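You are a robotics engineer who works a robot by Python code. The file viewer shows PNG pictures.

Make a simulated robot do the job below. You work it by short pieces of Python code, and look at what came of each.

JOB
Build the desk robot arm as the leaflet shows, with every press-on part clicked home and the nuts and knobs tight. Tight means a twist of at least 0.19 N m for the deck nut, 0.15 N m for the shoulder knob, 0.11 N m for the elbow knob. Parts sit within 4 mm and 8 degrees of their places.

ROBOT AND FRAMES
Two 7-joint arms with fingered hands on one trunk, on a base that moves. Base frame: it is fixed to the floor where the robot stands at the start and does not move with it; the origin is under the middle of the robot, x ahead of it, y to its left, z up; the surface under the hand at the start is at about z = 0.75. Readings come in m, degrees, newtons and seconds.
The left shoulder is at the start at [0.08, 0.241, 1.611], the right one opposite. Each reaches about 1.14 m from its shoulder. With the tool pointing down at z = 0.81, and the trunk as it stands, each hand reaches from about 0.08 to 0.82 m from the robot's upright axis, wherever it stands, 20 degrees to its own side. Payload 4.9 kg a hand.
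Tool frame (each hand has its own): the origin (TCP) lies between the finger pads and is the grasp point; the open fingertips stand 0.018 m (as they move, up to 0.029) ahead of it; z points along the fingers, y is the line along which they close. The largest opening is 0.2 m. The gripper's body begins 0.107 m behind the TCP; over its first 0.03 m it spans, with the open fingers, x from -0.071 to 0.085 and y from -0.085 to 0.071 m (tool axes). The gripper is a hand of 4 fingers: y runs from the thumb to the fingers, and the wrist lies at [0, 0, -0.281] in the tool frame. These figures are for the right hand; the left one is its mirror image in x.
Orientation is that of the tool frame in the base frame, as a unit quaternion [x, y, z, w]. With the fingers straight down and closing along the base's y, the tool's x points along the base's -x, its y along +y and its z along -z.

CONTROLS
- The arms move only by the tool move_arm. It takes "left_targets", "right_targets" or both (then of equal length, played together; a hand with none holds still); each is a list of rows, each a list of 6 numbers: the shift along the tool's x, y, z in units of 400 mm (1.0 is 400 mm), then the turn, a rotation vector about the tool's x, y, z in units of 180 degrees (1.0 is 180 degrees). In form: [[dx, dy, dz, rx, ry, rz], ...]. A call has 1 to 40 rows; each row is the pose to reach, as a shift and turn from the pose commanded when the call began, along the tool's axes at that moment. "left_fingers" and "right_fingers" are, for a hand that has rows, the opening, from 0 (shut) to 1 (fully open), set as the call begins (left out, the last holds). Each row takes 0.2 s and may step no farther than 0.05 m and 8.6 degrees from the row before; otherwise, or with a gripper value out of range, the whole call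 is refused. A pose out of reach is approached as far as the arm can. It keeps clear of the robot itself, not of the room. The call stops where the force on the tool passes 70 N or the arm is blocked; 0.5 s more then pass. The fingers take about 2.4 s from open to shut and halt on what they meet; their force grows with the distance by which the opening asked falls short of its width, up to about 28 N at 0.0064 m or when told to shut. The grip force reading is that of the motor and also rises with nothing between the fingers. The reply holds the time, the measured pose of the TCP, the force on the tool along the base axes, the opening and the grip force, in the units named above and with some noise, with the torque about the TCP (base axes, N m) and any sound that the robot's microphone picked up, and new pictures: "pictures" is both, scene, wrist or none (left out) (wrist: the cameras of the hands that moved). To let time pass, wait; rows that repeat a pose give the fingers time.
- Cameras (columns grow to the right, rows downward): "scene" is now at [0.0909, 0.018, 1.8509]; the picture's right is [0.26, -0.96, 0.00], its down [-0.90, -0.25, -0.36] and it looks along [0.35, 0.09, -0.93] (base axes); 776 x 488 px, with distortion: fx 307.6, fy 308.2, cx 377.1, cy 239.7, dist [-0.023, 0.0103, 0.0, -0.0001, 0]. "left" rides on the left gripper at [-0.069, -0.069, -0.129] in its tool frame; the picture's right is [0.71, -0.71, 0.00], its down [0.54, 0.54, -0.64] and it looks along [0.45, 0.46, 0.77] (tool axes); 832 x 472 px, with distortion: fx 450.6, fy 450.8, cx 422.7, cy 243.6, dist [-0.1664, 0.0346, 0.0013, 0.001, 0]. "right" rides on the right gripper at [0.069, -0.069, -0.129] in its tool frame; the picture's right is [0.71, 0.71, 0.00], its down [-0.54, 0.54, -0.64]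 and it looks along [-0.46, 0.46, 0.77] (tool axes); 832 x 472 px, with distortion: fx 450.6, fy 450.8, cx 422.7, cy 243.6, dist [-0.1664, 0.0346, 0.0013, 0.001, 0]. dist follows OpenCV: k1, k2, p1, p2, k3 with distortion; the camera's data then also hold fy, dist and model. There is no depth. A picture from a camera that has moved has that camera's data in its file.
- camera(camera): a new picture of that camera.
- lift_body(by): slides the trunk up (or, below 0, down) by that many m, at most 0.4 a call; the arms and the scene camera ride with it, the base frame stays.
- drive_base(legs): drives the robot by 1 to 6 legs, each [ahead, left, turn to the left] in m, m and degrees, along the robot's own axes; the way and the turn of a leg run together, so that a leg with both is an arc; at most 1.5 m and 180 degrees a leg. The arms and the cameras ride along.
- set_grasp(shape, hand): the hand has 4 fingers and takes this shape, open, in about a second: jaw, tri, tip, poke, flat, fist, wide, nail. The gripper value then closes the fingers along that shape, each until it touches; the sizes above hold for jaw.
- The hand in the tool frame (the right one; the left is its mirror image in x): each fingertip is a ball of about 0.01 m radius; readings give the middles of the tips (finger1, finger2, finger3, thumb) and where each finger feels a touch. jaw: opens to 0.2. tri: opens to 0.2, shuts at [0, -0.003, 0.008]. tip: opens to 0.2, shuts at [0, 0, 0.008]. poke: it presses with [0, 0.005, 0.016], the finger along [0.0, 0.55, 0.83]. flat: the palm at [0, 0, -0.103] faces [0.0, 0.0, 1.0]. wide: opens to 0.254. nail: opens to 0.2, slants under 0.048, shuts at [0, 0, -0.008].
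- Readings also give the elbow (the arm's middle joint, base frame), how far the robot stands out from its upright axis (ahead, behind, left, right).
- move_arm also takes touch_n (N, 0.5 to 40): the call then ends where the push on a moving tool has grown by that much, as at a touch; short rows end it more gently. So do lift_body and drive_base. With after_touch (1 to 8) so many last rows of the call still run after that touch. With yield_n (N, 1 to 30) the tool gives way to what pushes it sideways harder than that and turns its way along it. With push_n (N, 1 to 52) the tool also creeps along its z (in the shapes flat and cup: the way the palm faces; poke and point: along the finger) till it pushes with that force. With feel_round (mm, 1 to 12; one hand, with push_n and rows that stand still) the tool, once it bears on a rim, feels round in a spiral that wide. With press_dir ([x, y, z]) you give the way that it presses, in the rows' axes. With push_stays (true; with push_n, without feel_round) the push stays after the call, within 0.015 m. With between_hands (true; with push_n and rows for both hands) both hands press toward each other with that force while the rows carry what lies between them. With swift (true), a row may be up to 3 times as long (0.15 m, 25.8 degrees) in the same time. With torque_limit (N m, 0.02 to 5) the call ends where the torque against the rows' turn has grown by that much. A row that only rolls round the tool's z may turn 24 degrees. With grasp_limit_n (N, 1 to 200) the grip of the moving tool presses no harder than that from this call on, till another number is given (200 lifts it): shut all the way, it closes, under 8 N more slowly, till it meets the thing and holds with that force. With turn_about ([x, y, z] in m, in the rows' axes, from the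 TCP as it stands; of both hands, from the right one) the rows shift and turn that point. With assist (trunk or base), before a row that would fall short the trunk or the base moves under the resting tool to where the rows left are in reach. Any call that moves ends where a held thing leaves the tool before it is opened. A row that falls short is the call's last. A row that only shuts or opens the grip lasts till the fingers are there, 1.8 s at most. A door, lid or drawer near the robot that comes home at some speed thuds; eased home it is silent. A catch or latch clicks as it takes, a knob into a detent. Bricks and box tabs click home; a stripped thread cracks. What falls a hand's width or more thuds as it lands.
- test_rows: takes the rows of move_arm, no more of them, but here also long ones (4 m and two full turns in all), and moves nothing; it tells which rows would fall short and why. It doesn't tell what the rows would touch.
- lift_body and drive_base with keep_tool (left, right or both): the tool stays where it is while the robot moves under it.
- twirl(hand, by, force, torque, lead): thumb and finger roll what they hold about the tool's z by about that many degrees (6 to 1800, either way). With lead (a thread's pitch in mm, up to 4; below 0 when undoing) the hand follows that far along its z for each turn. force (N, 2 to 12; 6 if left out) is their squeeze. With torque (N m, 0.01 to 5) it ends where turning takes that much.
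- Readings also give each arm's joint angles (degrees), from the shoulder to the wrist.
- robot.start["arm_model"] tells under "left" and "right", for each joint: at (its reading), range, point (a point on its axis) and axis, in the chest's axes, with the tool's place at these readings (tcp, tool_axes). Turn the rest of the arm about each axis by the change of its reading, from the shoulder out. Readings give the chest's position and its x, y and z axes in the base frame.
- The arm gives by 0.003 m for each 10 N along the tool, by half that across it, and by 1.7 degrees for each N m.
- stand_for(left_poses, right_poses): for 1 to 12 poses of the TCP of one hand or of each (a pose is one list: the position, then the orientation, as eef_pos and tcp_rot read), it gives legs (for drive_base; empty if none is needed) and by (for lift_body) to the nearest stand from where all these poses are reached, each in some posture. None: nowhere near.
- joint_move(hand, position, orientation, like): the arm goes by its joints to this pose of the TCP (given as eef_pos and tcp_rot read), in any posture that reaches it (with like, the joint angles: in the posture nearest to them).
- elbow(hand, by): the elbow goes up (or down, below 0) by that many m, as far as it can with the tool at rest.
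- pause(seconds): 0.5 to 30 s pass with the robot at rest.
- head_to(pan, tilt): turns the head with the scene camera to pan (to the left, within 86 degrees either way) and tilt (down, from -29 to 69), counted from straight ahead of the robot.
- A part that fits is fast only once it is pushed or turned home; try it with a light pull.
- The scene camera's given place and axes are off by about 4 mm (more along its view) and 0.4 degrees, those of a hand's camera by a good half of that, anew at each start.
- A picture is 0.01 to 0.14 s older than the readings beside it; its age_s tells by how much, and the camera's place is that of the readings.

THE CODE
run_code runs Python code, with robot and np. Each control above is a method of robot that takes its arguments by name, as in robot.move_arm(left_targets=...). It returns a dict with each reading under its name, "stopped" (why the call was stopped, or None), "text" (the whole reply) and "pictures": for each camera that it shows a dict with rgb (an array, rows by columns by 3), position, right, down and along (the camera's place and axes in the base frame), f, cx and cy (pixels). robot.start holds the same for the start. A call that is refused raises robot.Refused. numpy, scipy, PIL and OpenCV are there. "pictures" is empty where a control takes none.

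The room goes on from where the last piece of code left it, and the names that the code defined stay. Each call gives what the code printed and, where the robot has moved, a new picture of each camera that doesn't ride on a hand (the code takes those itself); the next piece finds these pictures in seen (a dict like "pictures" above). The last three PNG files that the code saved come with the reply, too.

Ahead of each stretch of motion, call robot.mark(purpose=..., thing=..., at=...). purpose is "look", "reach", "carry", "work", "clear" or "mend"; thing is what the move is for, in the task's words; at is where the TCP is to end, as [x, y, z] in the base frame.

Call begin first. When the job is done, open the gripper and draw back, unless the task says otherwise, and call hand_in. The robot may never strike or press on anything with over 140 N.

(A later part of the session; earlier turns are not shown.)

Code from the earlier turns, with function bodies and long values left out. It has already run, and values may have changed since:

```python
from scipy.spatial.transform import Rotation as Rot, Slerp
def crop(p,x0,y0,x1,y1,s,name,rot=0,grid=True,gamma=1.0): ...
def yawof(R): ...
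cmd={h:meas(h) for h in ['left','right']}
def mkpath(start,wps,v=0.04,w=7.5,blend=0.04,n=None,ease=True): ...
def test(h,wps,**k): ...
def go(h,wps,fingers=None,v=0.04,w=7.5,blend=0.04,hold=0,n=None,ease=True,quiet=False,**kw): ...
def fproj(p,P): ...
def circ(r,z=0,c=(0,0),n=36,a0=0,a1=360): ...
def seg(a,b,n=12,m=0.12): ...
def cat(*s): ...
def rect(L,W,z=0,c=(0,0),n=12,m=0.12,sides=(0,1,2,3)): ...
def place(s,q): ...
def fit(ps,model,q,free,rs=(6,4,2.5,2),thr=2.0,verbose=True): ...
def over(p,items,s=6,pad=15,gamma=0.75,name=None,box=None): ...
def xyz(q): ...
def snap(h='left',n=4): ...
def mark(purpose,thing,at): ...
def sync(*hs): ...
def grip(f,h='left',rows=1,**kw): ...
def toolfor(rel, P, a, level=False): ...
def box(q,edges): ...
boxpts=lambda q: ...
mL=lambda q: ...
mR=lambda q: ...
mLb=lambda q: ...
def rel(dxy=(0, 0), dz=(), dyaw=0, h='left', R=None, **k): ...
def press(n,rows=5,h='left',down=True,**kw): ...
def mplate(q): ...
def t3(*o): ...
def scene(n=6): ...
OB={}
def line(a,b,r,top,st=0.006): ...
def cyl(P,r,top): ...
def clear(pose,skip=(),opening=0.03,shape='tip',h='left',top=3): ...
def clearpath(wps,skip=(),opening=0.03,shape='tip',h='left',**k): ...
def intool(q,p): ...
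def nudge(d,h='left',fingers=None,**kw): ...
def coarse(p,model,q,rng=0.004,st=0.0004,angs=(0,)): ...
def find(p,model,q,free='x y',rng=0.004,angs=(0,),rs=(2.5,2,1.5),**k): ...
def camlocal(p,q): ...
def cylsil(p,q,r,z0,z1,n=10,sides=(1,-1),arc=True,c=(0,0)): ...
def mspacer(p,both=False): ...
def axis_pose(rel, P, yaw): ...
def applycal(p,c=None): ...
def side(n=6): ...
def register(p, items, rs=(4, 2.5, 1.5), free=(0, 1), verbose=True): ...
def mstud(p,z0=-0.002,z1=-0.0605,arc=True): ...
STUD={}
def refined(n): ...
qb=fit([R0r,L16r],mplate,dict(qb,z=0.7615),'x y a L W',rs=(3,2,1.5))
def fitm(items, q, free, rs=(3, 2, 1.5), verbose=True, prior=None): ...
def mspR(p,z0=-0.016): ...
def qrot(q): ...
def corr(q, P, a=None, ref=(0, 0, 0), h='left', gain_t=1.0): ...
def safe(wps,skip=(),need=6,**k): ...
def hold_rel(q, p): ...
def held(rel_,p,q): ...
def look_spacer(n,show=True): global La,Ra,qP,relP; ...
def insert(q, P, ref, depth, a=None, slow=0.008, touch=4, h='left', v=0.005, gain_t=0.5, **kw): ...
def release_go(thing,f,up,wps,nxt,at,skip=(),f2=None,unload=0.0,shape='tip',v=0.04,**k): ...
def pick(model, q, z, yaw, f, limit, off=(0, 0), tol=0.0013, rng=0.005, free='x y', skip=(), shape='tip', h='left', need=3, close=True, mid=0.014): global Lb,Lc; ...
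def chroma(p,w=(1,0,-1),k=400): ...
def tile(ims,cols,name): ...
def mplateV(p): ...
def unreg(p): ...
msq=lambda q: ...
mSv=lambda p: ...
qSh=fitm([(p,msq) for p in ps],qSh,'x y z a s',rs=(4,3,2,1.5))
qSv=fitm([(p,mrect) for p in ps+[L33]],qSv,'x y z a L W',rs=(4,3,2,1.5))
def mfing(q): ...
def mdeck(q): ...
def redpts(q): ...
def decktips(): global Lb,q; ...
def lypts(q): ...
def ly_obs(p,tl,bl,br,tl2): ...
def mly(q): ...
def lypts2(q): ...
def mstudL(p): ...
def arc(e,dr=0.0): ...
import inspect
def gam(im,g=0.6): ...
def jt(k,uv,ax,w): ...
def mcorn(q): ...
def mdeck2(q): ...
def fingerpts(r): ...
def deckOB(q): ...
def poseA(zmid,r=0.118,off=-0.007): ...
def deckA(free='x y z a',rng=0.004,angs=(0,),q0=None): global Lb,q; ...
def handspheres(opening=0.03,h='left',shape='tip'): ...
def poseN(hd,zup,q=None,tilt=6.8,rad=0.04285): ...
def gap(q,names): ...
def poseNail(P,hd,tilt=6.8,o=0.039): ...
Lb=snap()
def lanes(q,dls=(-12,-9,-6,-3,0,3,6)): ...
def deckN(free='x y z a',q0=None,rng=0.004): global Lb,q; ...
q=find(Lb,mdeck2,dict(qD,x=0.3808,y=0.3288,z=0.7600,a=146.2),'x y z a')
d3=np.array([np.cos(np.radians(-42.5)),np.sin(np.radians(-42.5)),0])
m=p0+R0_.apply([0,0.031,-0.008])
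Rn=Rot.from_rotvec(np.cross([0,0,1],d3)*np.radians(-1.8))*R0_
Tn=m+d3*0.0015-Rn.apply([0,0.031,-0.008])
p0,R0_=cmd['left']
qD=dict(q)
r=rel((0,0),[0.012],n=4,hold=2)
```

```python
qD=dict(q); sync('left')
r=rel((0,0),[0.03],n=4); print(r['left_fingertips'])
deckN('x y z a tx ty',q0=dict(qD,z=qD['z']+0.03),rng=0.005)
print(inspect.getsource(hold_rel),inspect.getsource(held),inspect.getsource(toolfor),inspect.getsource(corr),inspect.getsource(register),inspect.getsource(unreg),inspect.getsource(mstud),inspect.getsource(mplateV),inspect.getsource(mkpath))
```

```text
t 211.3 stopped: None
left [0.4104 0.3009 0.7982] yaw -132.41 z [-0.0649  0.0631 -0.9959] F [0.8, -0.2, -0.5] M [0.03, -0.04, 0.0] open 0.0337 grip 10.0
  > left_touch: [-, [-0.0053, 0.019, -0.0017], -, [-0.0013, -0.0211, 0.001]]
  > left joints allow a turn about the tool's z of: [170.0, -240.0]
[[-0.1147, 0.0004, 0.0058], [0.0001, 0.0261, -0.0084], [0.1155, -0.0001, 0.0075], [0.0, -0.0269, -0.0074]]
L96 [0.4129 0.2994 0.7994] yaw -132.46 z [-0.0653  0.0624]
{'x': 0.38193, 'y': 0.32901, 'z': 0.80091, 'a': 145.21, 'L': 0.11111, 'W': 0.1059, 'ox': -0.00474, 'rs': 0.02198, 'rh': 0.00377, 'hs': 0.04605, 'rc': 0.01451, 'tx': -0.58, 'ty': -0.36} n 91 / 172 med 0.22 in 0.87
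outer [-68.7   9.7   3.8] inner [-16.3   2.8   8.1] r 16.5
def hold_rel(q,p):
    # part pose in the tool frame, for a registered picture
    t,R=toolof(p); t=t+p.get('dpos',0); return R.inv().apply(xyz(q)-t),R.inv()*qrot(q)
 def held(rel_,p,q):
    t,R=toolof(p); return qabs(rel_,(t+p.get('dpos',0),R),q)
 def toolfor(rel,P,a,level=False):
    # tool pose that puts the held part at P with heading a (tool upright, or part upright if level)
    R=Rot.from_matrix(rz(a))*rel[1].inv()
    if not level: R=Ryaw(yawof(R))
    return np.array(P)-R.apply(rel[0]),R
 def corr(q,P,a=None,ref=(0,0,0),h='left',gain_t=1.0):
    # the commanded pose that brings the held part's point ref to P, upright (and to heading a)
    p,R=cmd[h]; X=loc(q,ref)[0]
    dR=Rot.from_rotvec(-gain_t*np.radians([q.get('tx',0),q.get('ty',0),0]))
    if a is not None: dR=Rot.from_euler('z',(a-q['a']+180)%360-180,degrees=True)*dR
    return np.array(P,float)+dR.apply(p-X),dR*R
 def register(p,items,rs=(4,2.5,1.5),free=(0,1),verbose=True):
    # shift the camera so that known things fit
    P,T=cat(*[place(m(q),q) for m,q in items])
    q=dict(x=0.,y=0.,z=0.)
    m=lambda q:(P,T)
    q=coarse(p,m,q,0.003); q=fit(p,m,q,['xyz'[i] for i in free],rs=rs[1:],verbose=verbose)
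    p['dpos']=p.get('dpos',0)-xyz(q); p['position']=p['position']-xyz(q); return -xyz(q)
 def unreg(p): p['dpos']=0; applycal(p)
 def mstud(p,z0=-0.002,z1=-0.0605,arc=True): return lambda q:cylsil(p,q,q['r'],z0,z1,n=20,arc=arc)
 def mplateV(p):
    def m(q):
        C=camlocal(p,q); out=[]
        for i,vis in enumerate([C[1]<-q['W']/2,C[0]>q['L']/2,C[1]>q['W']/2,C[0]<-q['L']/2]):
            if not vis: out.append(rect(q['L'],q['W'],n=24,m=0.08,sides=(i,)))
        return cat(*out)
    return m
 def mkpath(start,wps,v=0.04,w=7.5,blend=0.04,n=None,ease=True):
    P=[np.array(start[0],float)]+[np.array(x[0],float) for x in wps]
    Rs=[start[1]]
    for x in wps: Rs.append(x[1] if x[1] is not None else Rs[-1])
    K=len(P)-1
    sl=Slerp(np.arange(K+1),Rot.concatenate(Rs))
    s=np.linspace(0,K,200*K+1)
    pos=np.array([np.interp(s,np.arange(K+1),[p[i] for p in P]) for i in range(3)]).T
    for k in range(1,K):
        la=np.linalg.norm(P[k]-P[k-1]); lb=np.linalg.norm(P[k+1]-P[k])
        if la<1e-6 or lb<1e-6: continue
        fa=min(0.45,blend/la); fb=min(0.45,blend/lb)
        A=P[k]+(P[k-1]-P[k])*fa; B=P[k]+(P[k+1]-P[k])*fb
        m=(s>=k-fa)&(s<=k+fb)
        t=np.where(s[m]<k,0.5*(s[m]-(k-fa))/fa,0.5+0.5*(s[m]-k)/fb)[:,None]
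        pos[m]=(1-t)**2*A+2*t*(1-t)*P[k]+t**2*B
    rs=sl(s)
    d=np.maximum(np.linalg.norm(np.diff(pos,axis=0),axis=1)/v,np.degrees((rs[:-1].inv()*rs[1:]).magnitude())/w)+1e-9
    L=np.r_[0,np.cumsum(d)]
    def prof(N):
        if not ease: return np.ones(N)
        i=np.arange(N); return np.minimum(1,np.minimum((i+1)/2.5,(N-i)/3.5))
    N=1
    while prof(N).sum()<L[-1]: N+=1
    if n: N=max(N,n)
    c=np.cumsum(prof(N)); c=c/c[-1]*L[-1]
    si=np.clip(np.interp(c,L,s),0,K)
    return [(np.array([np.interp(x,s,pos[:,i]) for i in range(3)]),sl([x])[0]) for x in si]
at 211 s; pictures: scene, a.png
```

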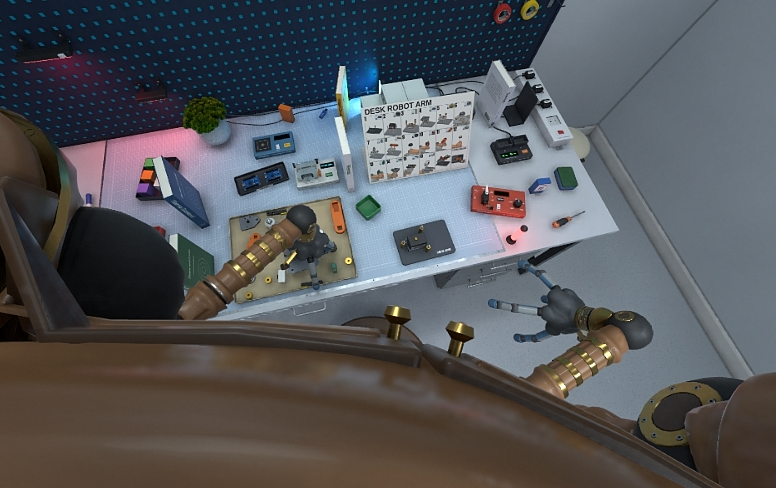

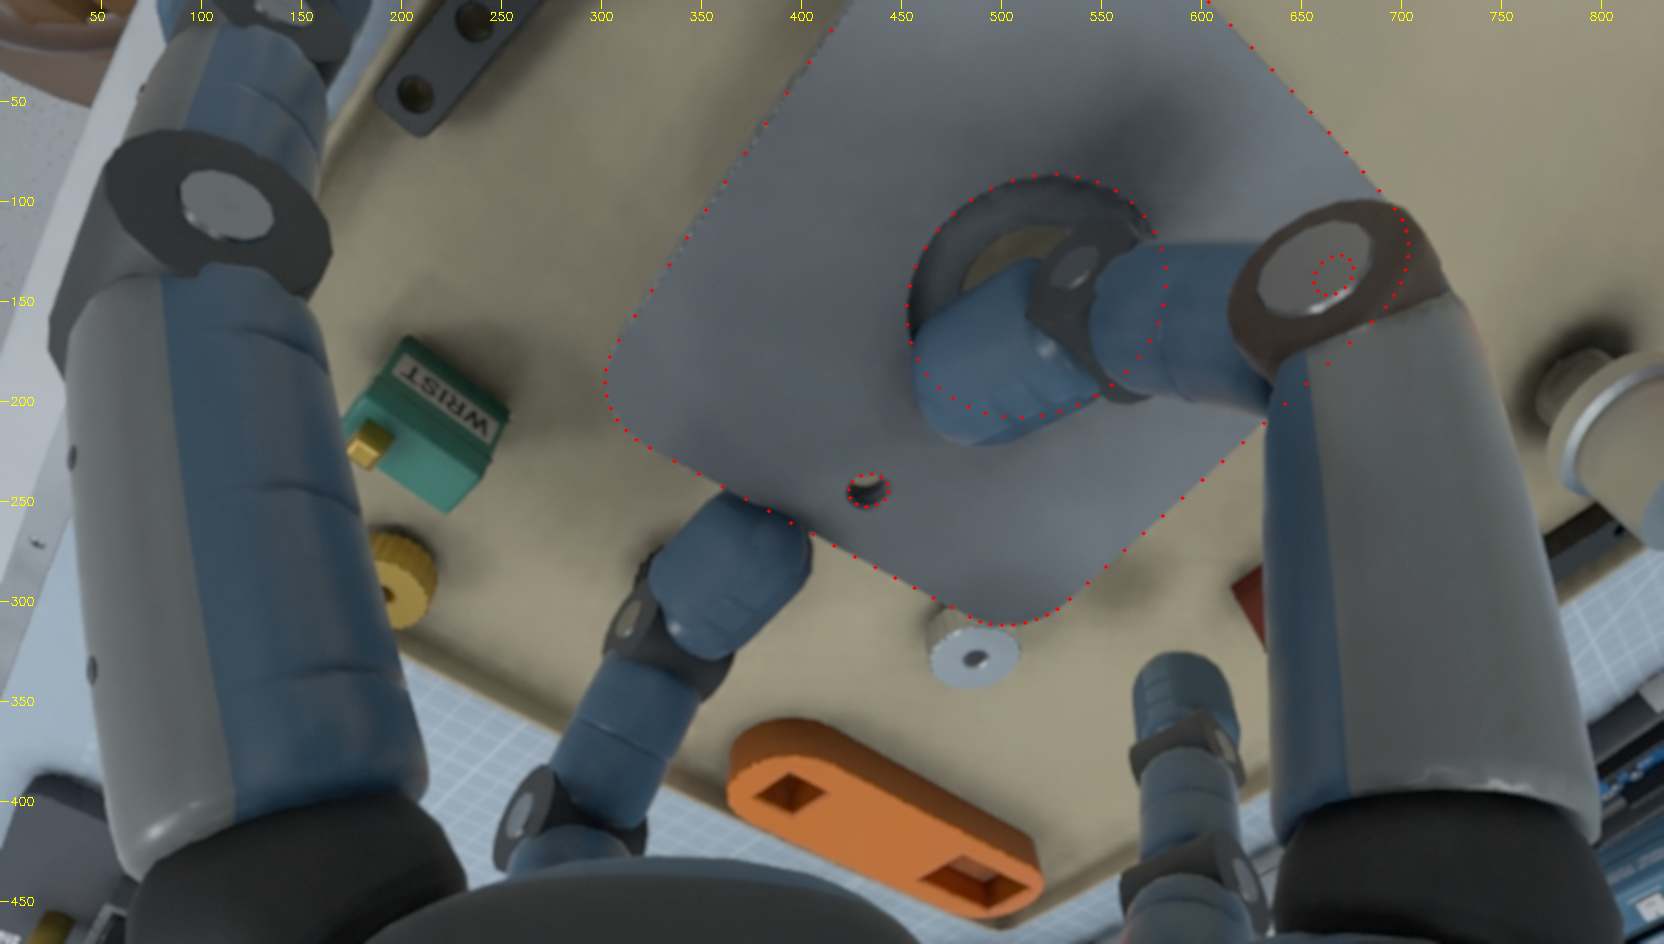

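```python
qD=dict(q); sync('left'); relD=hold_rel(qD,Lb); print(relD[0])
PD=np.array([0.6717,0.0255]); AD=-39.6
Tf=toolfor(relD,[*PD,0.8495],AD,level=True); print(Tf[0],yawof(Tf[1]))
p0,R0_=cmd['left']
def mid(f,z): return (np.r_[p0[:2]*(1-f)+Tf[0][:2]*f,z],Rot.from_euler('z',175.2*f,degrees=True)*R0_)
wps=[mid(0.03,0.845),mid(0.3,0.875),mid(0.65,0.875),mid(0.96,0.865),Tf]
del OB['deck']
print(clearpath(wps,opening=0.034,shape='creep'))
test('left',wps,v=0.03,w=7.5)
mark('carry','deck',Tf[0])
r=go('left',wps,v=0.03,w=7.5,hold=1)
Lb=snap(); q=find(Lb,mdeck2,held(relD,Lb,qD),'x y z a tx ty')
S=side()
over(Lb,[(mdeck2,q),(mplateV(Lb),qb)],s=2,box=(0,0,832,472),name='a.png')
crop(S,330,150,540,300,7,'b.png',rot=180,gamma=0.7)
```

```text
[ 0.0009 -0.0428  0.0024]
[0.6433 0.0576 0.8475] 42.75074648402019
[(12, 'studS'), (19, 'red'), (22, 'fing1'), (24, 'black')]
27 every row is in reach
left fingertips at the last pose, as now bent (base frame): [[0.727, 0.137, 0.84], [0.624, 0.078, 0.852], [0.557, -0.021, 0.84], [0.66, 0.04, 0.857]]
t 217.4 stopped: None
left [0.6413 0.0594 0.8465] yaw 42.87 z [ 0.0681 -0.0805 -0.9944] F [0.1, 0.3, -1.7] M [-0.01, 0.03, -0.01] open 0.0335 grip 10.0
  > left_touch: [-, [-0.0044, 0.0185, -0.0014], -, [0.0001, -0.0213, 0.0012]]
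  > left joints allow a turn about the tool's z of: [310.0, -30.0]
L97 [0.6431 0.0566 0.8476] yaw 42.86 z [ 0.0694 -0.0795]
{'x': 0.67135, 'y': 0.02484, 'z': 0.85034, 'a': -39.33, 'L': 0.11111, 'W': 0.1059, 'ox': -0.00474, 'rs': 0.02198, 'rh': 0.00377, 'hs': 0.04605, 'rc': 0.01451, 'tx': -1.19, 'ty': -0.79} n 97 / 172 med 0.23 in 0.87
at 217 s; pictures: scene, a.png, b.png
```

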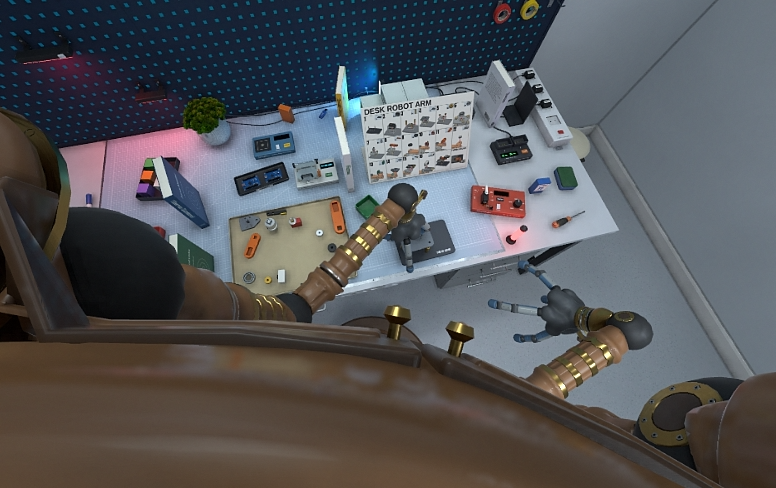

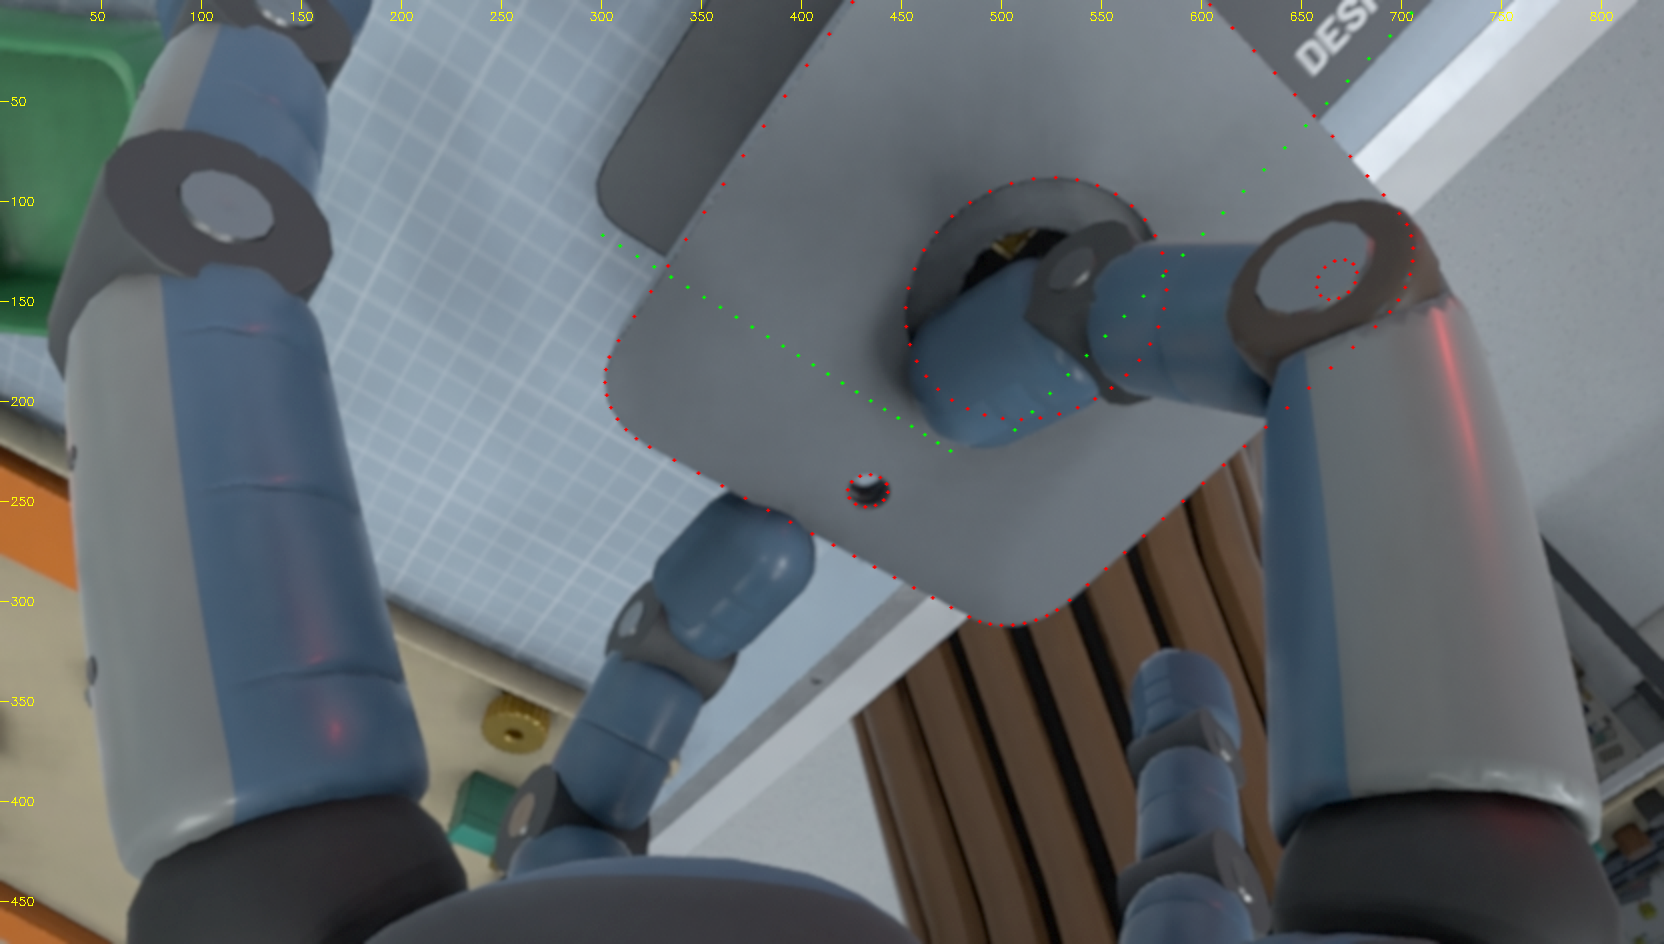

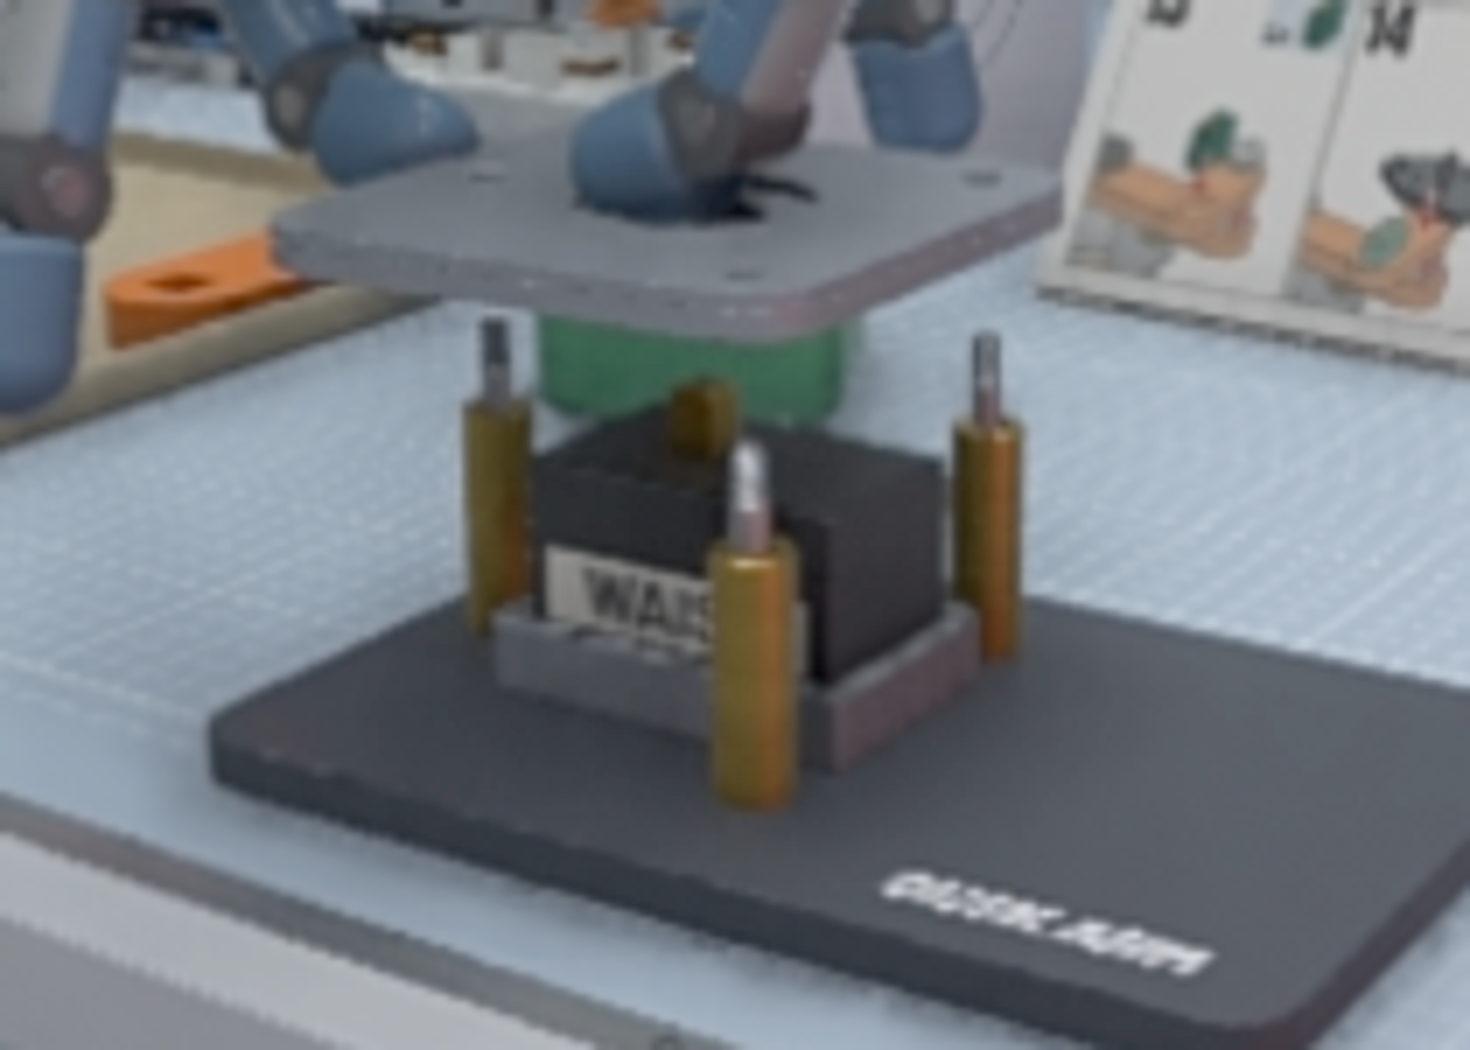

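```python
print(qb, STUD)
def mplateAll(p):
    def m(q):
        rc=q.get('rc',0.012); o=[rect(q['L'],q['W'],n=40,m=0.07)]
        return cat(*o)
    return m
def mask_model(m,q,p,boxes):
    P,T=m(q); uv=fproj(p,place((P,T),q)[0]); ok=np.zeros(len(P),bool)
    for x0,y0,x1,y1 in boxes: ok|=(uv[:,0]>x0)&(uv[:,0]<x1)&(uv[:,1]>y0)&(uv[:,1]<y1)
    return lambda q_:(P[ok],T[ok])
def mplateC(q,rc=0.012):
    o=[rect(q['L'],q['W'],n=80,m=0.075)]
    for sx,sy,a0 in [(1,1,0),(-1,1,90),(-1,-1,180),(1,-1,270)]: o.append(circ(rc,0,(sx*(q['L']/2-rc),sy*(q['W']/2-rc)),10,a0+5,a0+90))
    return cat(*o)
mm=mask_model(mplateC,qb,Lb,[(290,70,331,135),(650,0,720,58)])
qq=find(Lb,mm,qb,'x y',rng=0.005); print('plate seen off by mm',(xyz(qq)-xyz(qb))*1000)
tile([over(Lb,[(mplateC,qq)],s=5,box=(280,0,430,150),name=None),over(Lb,[(mplateC,qq)],s=5,box=(600,0,750,150),name=None)],2,'a.png')
def mdeckS(q,t=0.0076):
    top=cat(rect(q['L'],q['W'],c=(q['ox'],0),n=16,m=0.14,sides=(0,1)))
    P,T=rect(q['L'],q['W'],c=(q['ox'],0),n=16,m=0.14,sides=(0,1)); bot=(P-[0,0,q.get('t',t)],T)
    return cat(top,bot,mcorn(q),rect(q['L'],q['W'],c=(q['ox'],0),n=16,m=0.14,sides=(2,3)))
def mholes(q): return cat(circ(q['rh'],0,(-q['hs'],0),8),circ(q['rh'],0,(0.082-q['hs'],0.039),8),circ(q['rh'],0,(0.082-q['hs'],-0.039),8))
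its=[(mdeckS,q),(mholes,q)]+[(lambda q_:circ(0.0028,n=8),dict(x=v[0],y=v[1],z=0.822)) for v in (STUD.values() if isinstance(STUD,dict) else STUD)]+[(mplateC,qb)]
over(S,its,s=9,box=(370,180,560,295),name='b.png')
```

```text
{'x': 0.7014134113123328, 'y': 0.0003610187540305922, 'z': 0.7615, 'a': -39.679380061885254, 'L': 0.2101671956737203, 'W': 0.1397672712245584} {'B': {'x': np.float64(0.7245231411670818), 'y': np.float64(0.032392049343939286), 'z': 0.822, 'r': 0.00285}, 'F': {'x': np.float64(0.6743647493341957), 'y': np.float64(-0.027426972404586813), 'z': 0.822, 'r': 0.00285}, 'S': {'x': np.float64(0.6362800464205137), 'y': np.float64(0.054848147109525944), 'z': 0.822, 'r': 0.00285}}
{'x': 0.70294, 'y': -0.00348, 'z': 0.7615, 'a': -39.68, 'L': 0.21017, 'W': 0.13977} n 40 / 44 med 0.12 in 1.00
plate seen off by mm [ 1.5288 -3.8441  0.    ]
Traceback (most recent call last):
  File "code134", line 23, in <module>
    its=[(mdeckS,q),(mholes,q)]+[(lambda q_:circ(0.0028,n=8),dict(x=v[0],y=v[1],z=0.822)) for v in (STUD.values() if isinstance(STUD,dict) else STUD)]+[(mplateC,qb)]
                                                                    ~^^^
KeyError: 0
at 217 s; pictures: a.png
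```

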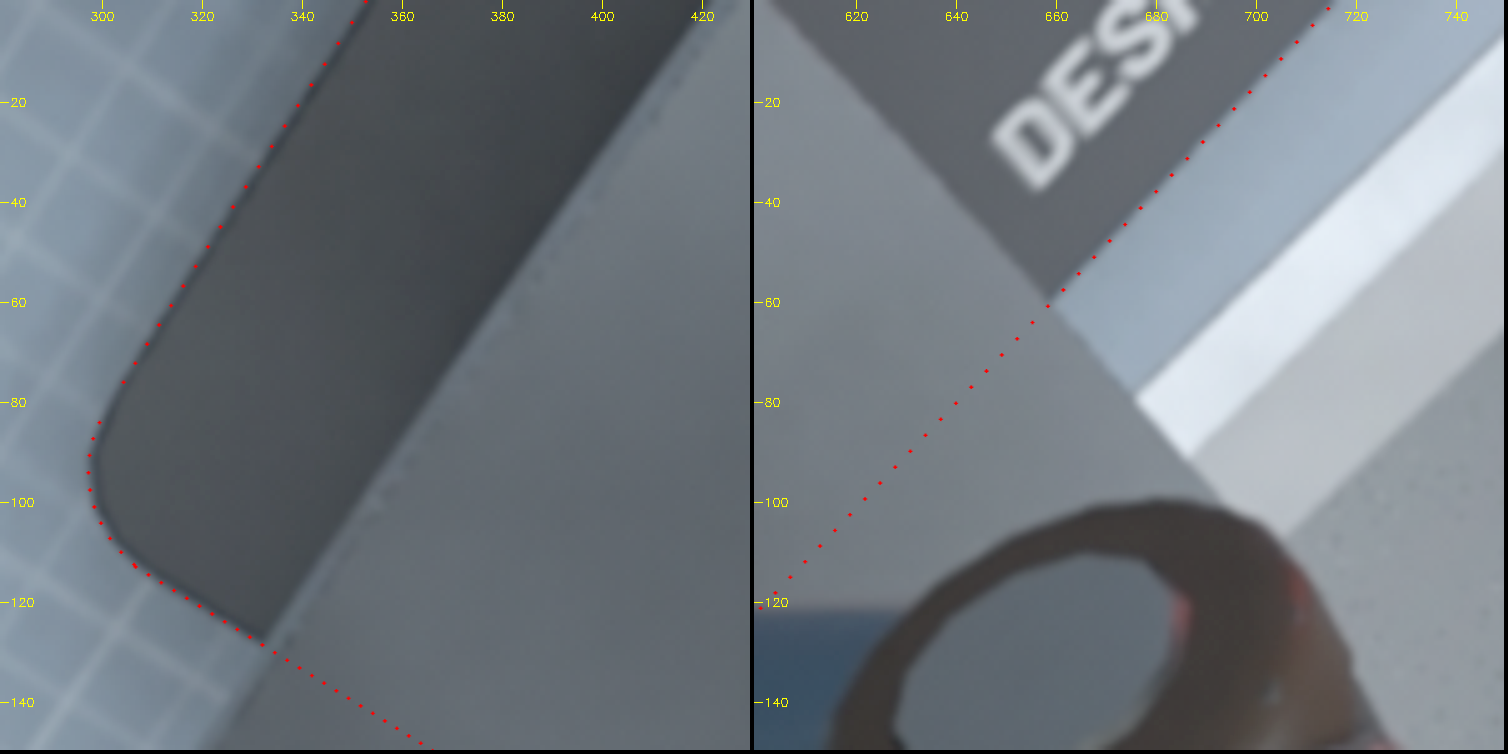

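```python
stud_its=[(lambda q_:cat(circ(0.0028,n=8),circ(0.006,-0.0165,n=10)),v) for v in STUD.values()]
q_r=dict(q,x=q['x']-0.0015,y=q['y']+0.0038)
ims=[over(S,[(mdeckS,qq_),(mholes,qq_)]+stud_its+[(mplateC,qb)],s=9,box=(380,205,515,295),name=None).rotate(180) for qq_ in (q,q_r)]
tile(ims,1,'b.png')
```

```text
at 217 s; pictures: b.png
```

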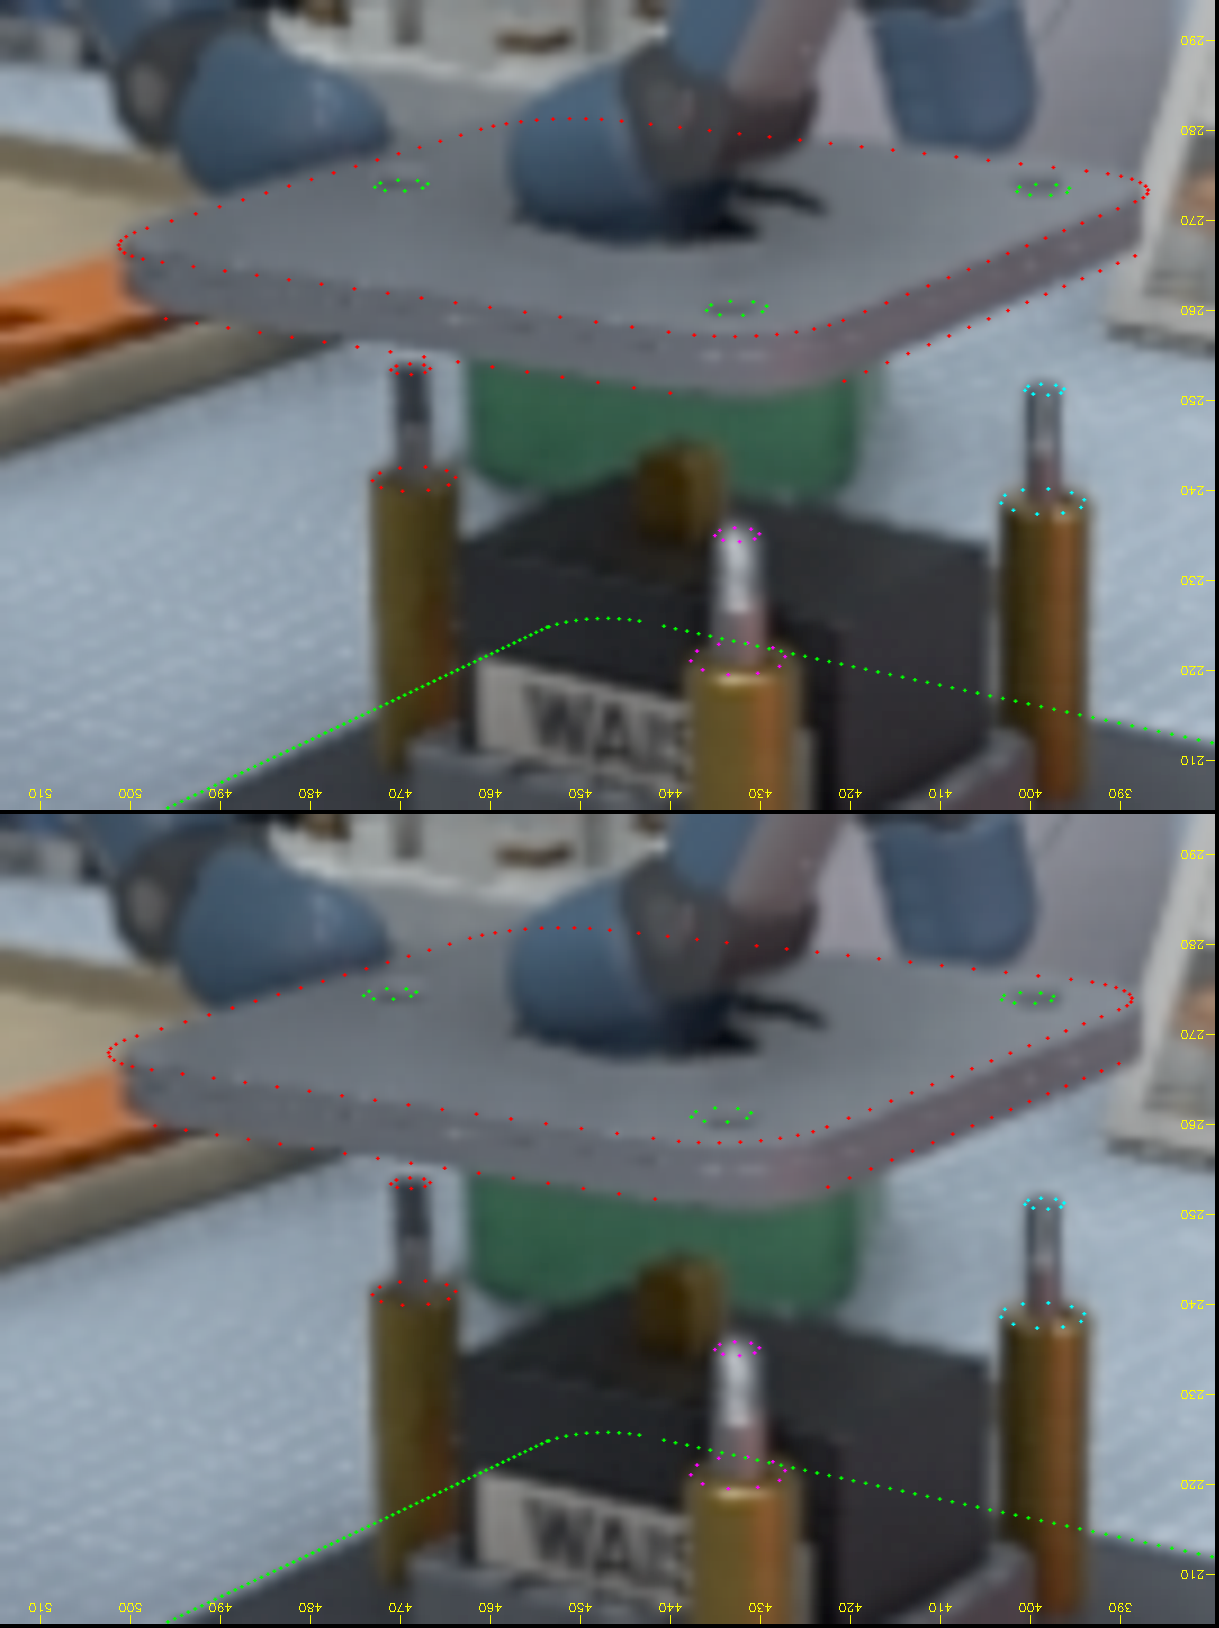

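```python
print(qSh,qSv)
Lb8=snap(n=10)
shaft=lambda q_:cat(rect(0.009,0.009,n=8,m=0.05))
tile([over(Lb8,[(shaft,qq_)],s=16,box=(475,100,540,150),name=None) for qq_ in (qSh,dict(qSh,x=qSh['x']+0.0015,y=qSh['y']-0.0038))]+[crop(Lb8,475,100,540,150,16,None,gamma=0.5)],2,'a.png')
```

```text
{'x': 0.6719825120188447, 'y': 0.025423706840318874, 'z': 0.8167935431232839, 'a': -39.53641228704786, 's': 0.007003231193599859} {'x': 0.6783248566873343, 'y': 0.021019723130042654, 'z': 0.8038651699155958, 'a': -39.48842099040155, 'L': 0.06266807469581961, 'W': 0.039052407334311395}
L98 [0.6431 0.0566 0.8476] yaw 42.86 z [ 0.0694 -0.0795]
at 217 s; pictures: a.png
```

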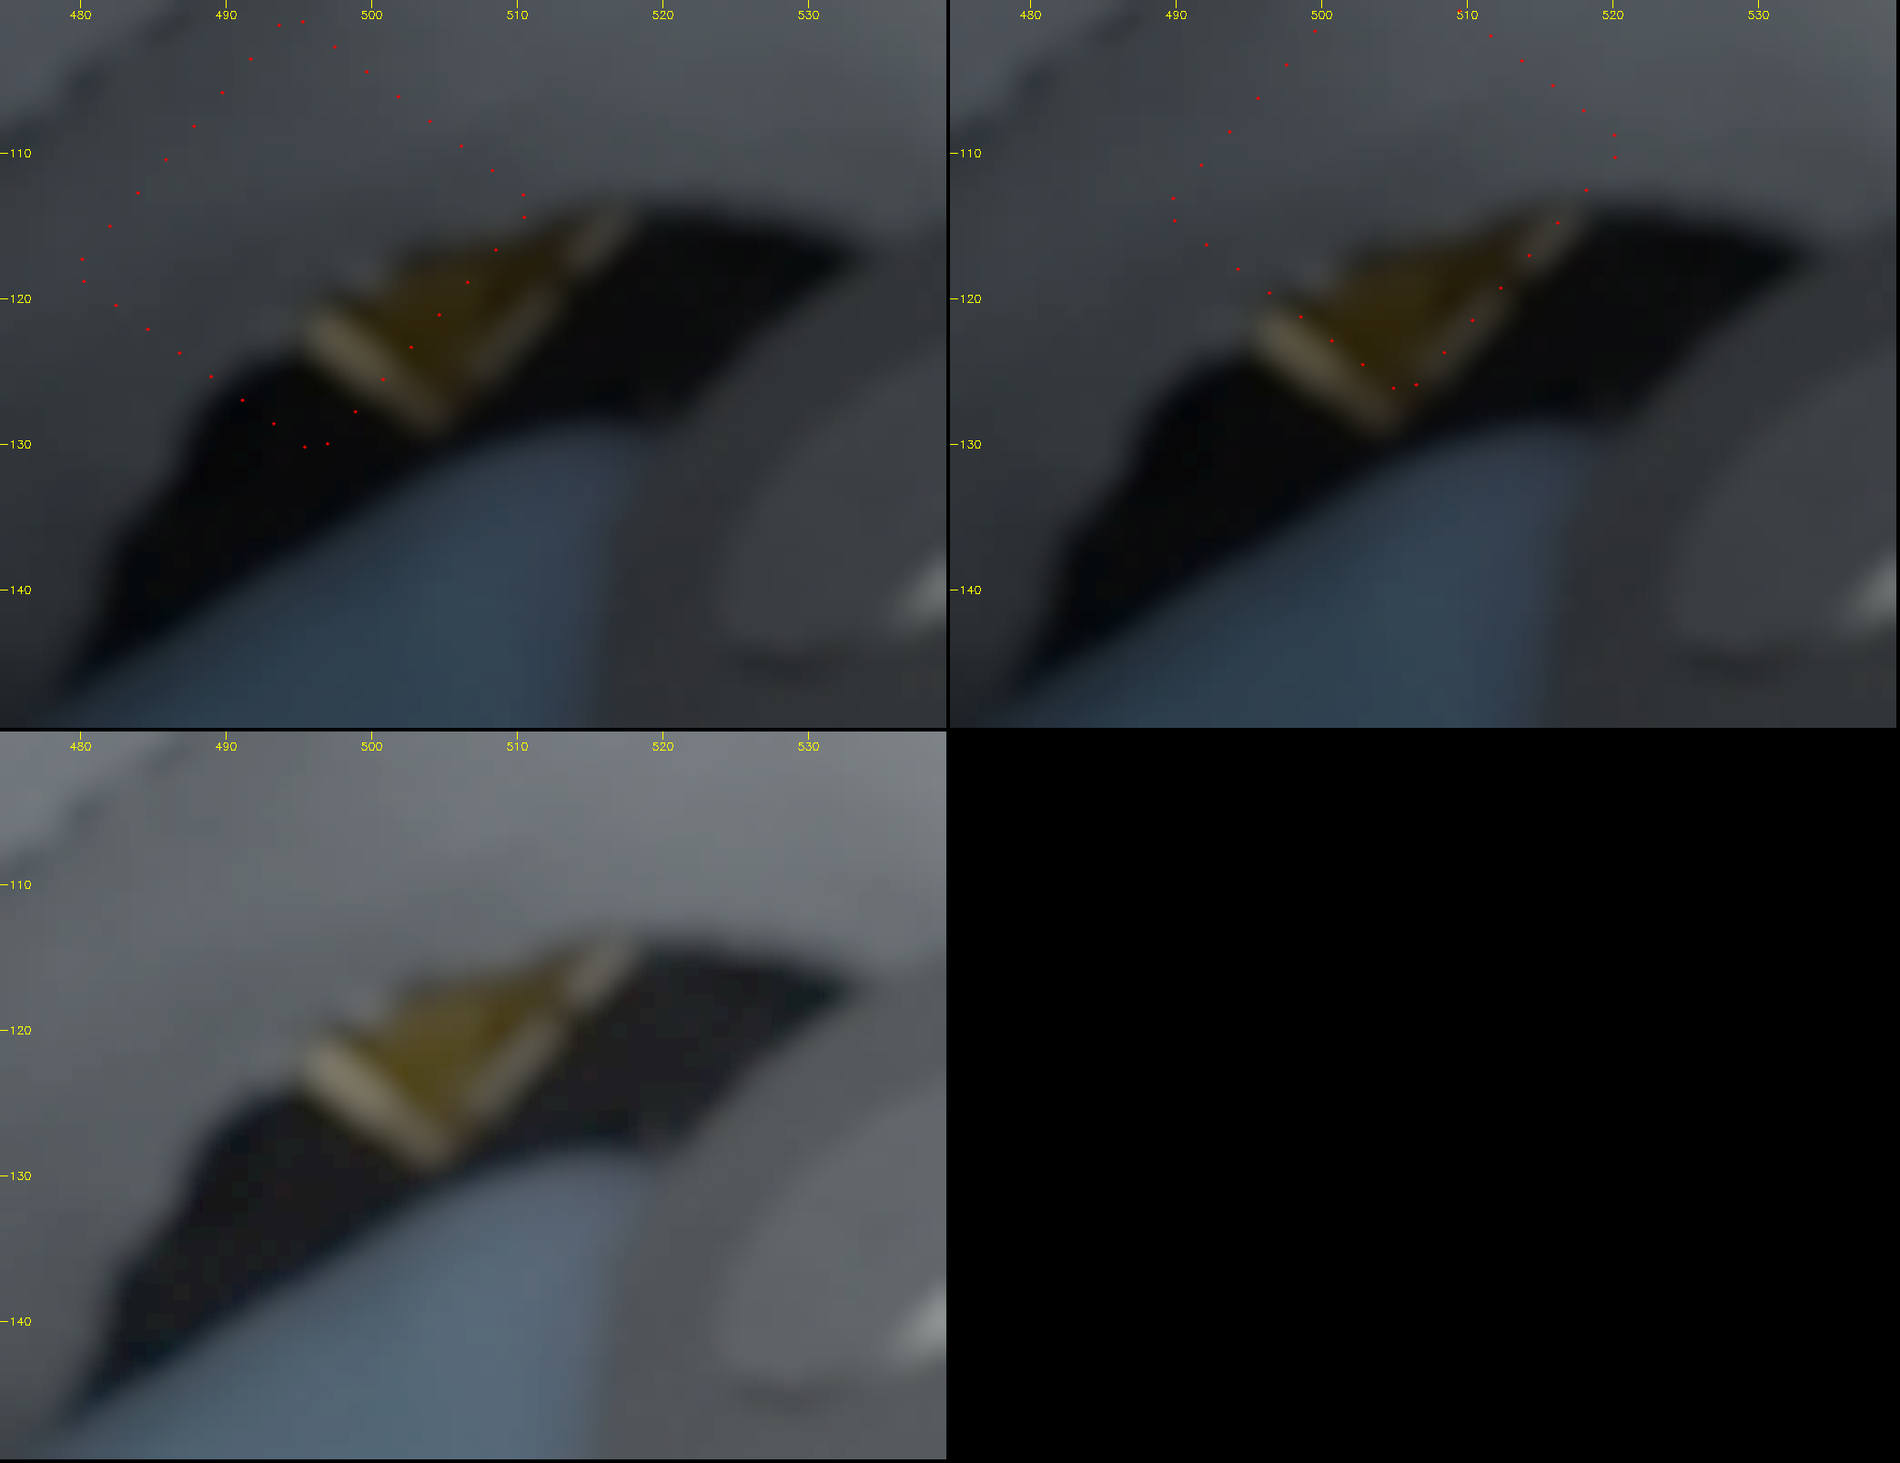

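```python
def mdeckSide(p):
    def m(q):
        t=0.0076; rc=q['rc']; o=[]
        for sd in (0,1):
            P,T=rect(q['L'],q['W'],c=(q['ox'],0),n=16,m=0.15,sides=(sd,)); o+= [(P-[0,0,t],T)]
        P,T=rect(q['L'],q['W'],c=(q['ox'],0),n=16,m=0.15,sides=(2,)); o.append((P[:5],T[:5]))
        for sx,sy in [(1,1),(-1,-1)]:
            c=np.array([q['ox']+sx*(q['L']/2-rc),sy*(q['W']/2-rc)]); C=camlocal(p,q)[:2]-c; n=np.array([-C[1],C[0]])/np.linalg.norm(C); n*=np.sign(n@[sx,sy])
            o.append(seg([*(c+n*rc),-0.001],[*(c+n*rc),-t+0.001],n=8))
        return cat(*o)
    return m
qs=dict(q,y=0.028,x=0.671); qs=fit(S,mdeckSide(S),qs,'x z tx ty',rs=(2,1.5))
over(S,[(mdeckSide(S),qs),(mholes,qs)]+stud_its,s=9,box=(380,205,515,295),name=None).rotate(180).save('b.png')
```

```text
{'x': 0.67137, 'y': 0.028, 'z': 0.85047, 'a': -39.33, 'L': 0.11111, 'W': 0.1059, 'ox': -0.00474, 'rs': 0.02198, 'rh': 0.00377, 'hs': 0.04605, 'rc': 0.01451, 'tx': -0.57, 'ty': -0.54} n 53 / 53 med 0.08 in 0.96
at 217 s; pictures: b.png
```

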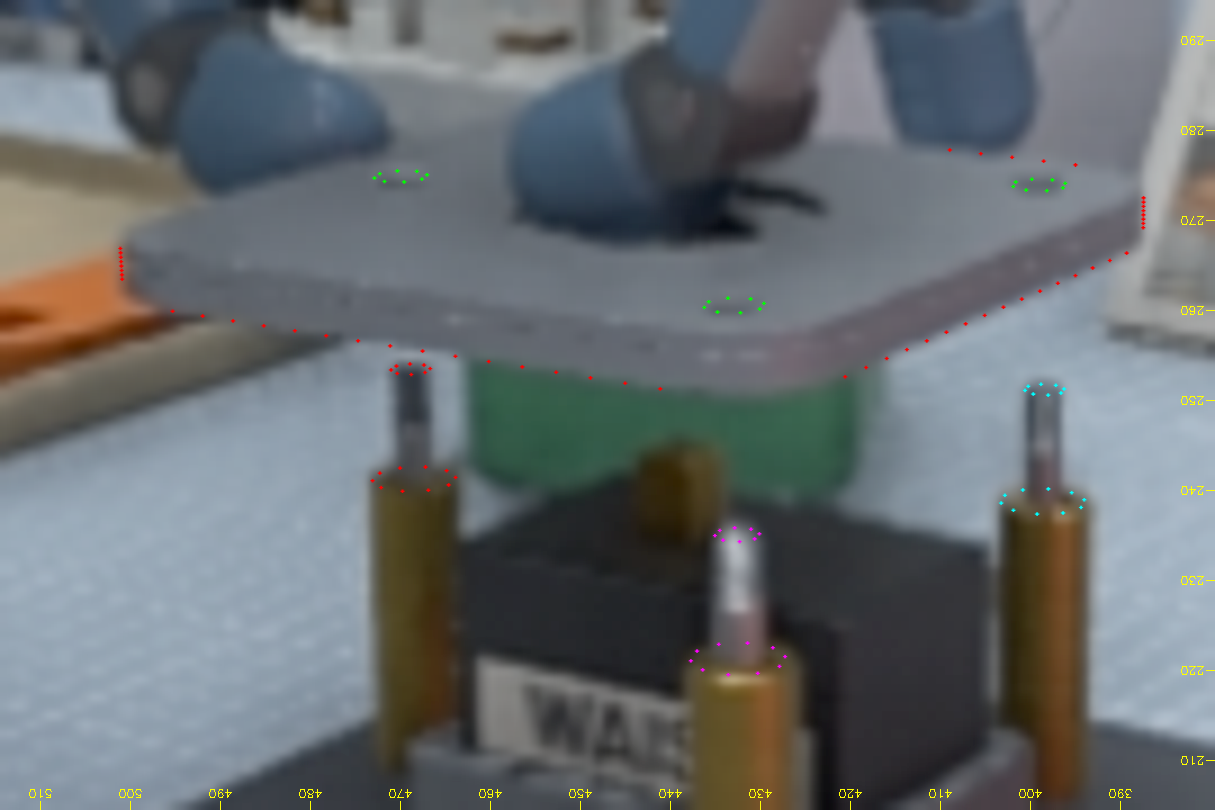

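```python
qq=find(Lb,mm,qb,'x y a',rng=0.005); dya=qq['a']-qb['a']
qs['a']=q['a']-dya; print(qs['a'])
sync('left'); T=corr(qs,[*PD,0.8325],AD)
r=go('left',[T],n=4,hold=1)
def deckAt(qprev,zexp):
    global Lb,S,q,qs
    Lb=snap(); q=find(Lb,mdeck2,held(relD,Lb,qD),'x y z a tx ty')
    mm=mask_model(mplateC,qb,Lb,[(250,40,331,135),(660,0,760,40)])
    qq=find(Lb,mm,qb,'x y a',rng=0.005); d=xyz(qq)-xyz(qb); print('plate off',d*1000,qq['a']-qb['a'])
    S=side(); qs=dict(q,y=q['y']-0.85*d[1],z=zexp,a=q['a']-(qq['a']-qb['a'])); qs=find(S,mdeckSide(S),qs,'x z tx ty',rng=0.001,rs=(2.5,2,1.5))
    over(Lb,[(mdeck2,q),(mm,qq),(shaft,dict(qSh,x=qSh['x']+d[0]*.5,y=qSh['y']+d[1]*.85))],s=2,box=(0,0,832,472),name='a.png')
    over(S,[(mdeckSide(S),qs),(mholes,qs)]+stud_its,s=9,box=(380,195,515,285),name=None).rotate(180).save('b.png')
deckAt(q,0.8325)
```

```text
{'x': 0.70294, 'y': -0.0035, 'z': 0.7615, 'a': -39.66, 'L': 0.21017, 'W': 0.13977} n 40 / 44 med 0.11 in 1.00
-39.350968052611506
t 219.1 stopped: None
left [0.6432 0.0557 0.8284] yaw 42.77 z [ 0.0555 -0.0706 -0.996 ] F [-0.5, -0.2, -1.2] M [-0.01, 0.04, 0.01] open 0.0335 grip 10.4
  > left_touch: [-, [-0.0043, 0.0194, -0.0006], -, [-0.0007, -0.0211, 0.0]]
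  > left joints allow a turn about the tool's z of: [310.0, -30.0]
L99 [0.6436 0.0563 0.8286] yaw 42.78 z [ 0.054  -0.0702]
{'x': 0.67175, 'y': 0.02451, 'z': 0.83055, 'a': -39.48, 'L': 0.11111, 'W': 0.1059, 'ox': -0.00474, 'rs': 0.02198, 'rh': 0.00377, 'hs': 0.04605, 'rc': 0.01451, 'tx': -0.65, 'ty': 0.06} n 98 / 172 med 0.22 in 0.86
{'x': 0.70359, 'y': -0.0021, 'z': 0.7615, 'a': -39.39, 'L': 0.21017, 'W': 0.13977} n 35 / 37 med 0.14 in 1.00
plate off [ 2.1797 -2.4646  0.    ] 0.287752772801376
{'x': 0.67175, 'y': np.float64(0.0256), 'z': 0.83192, 'a': -39.77, 'L': 0.11111, 'W': 0.1059, 'ox': -0.00474, 'rs': 0.02198, 'rh': 0.00377, 'hs': 0.04605, 'rc': 0.01451, 'tx': 0.08, 'ty': 0.2} n 52 / 53 med 0.17 in 0.88
at 219 s; pictures: scene, a.png, b.png
```

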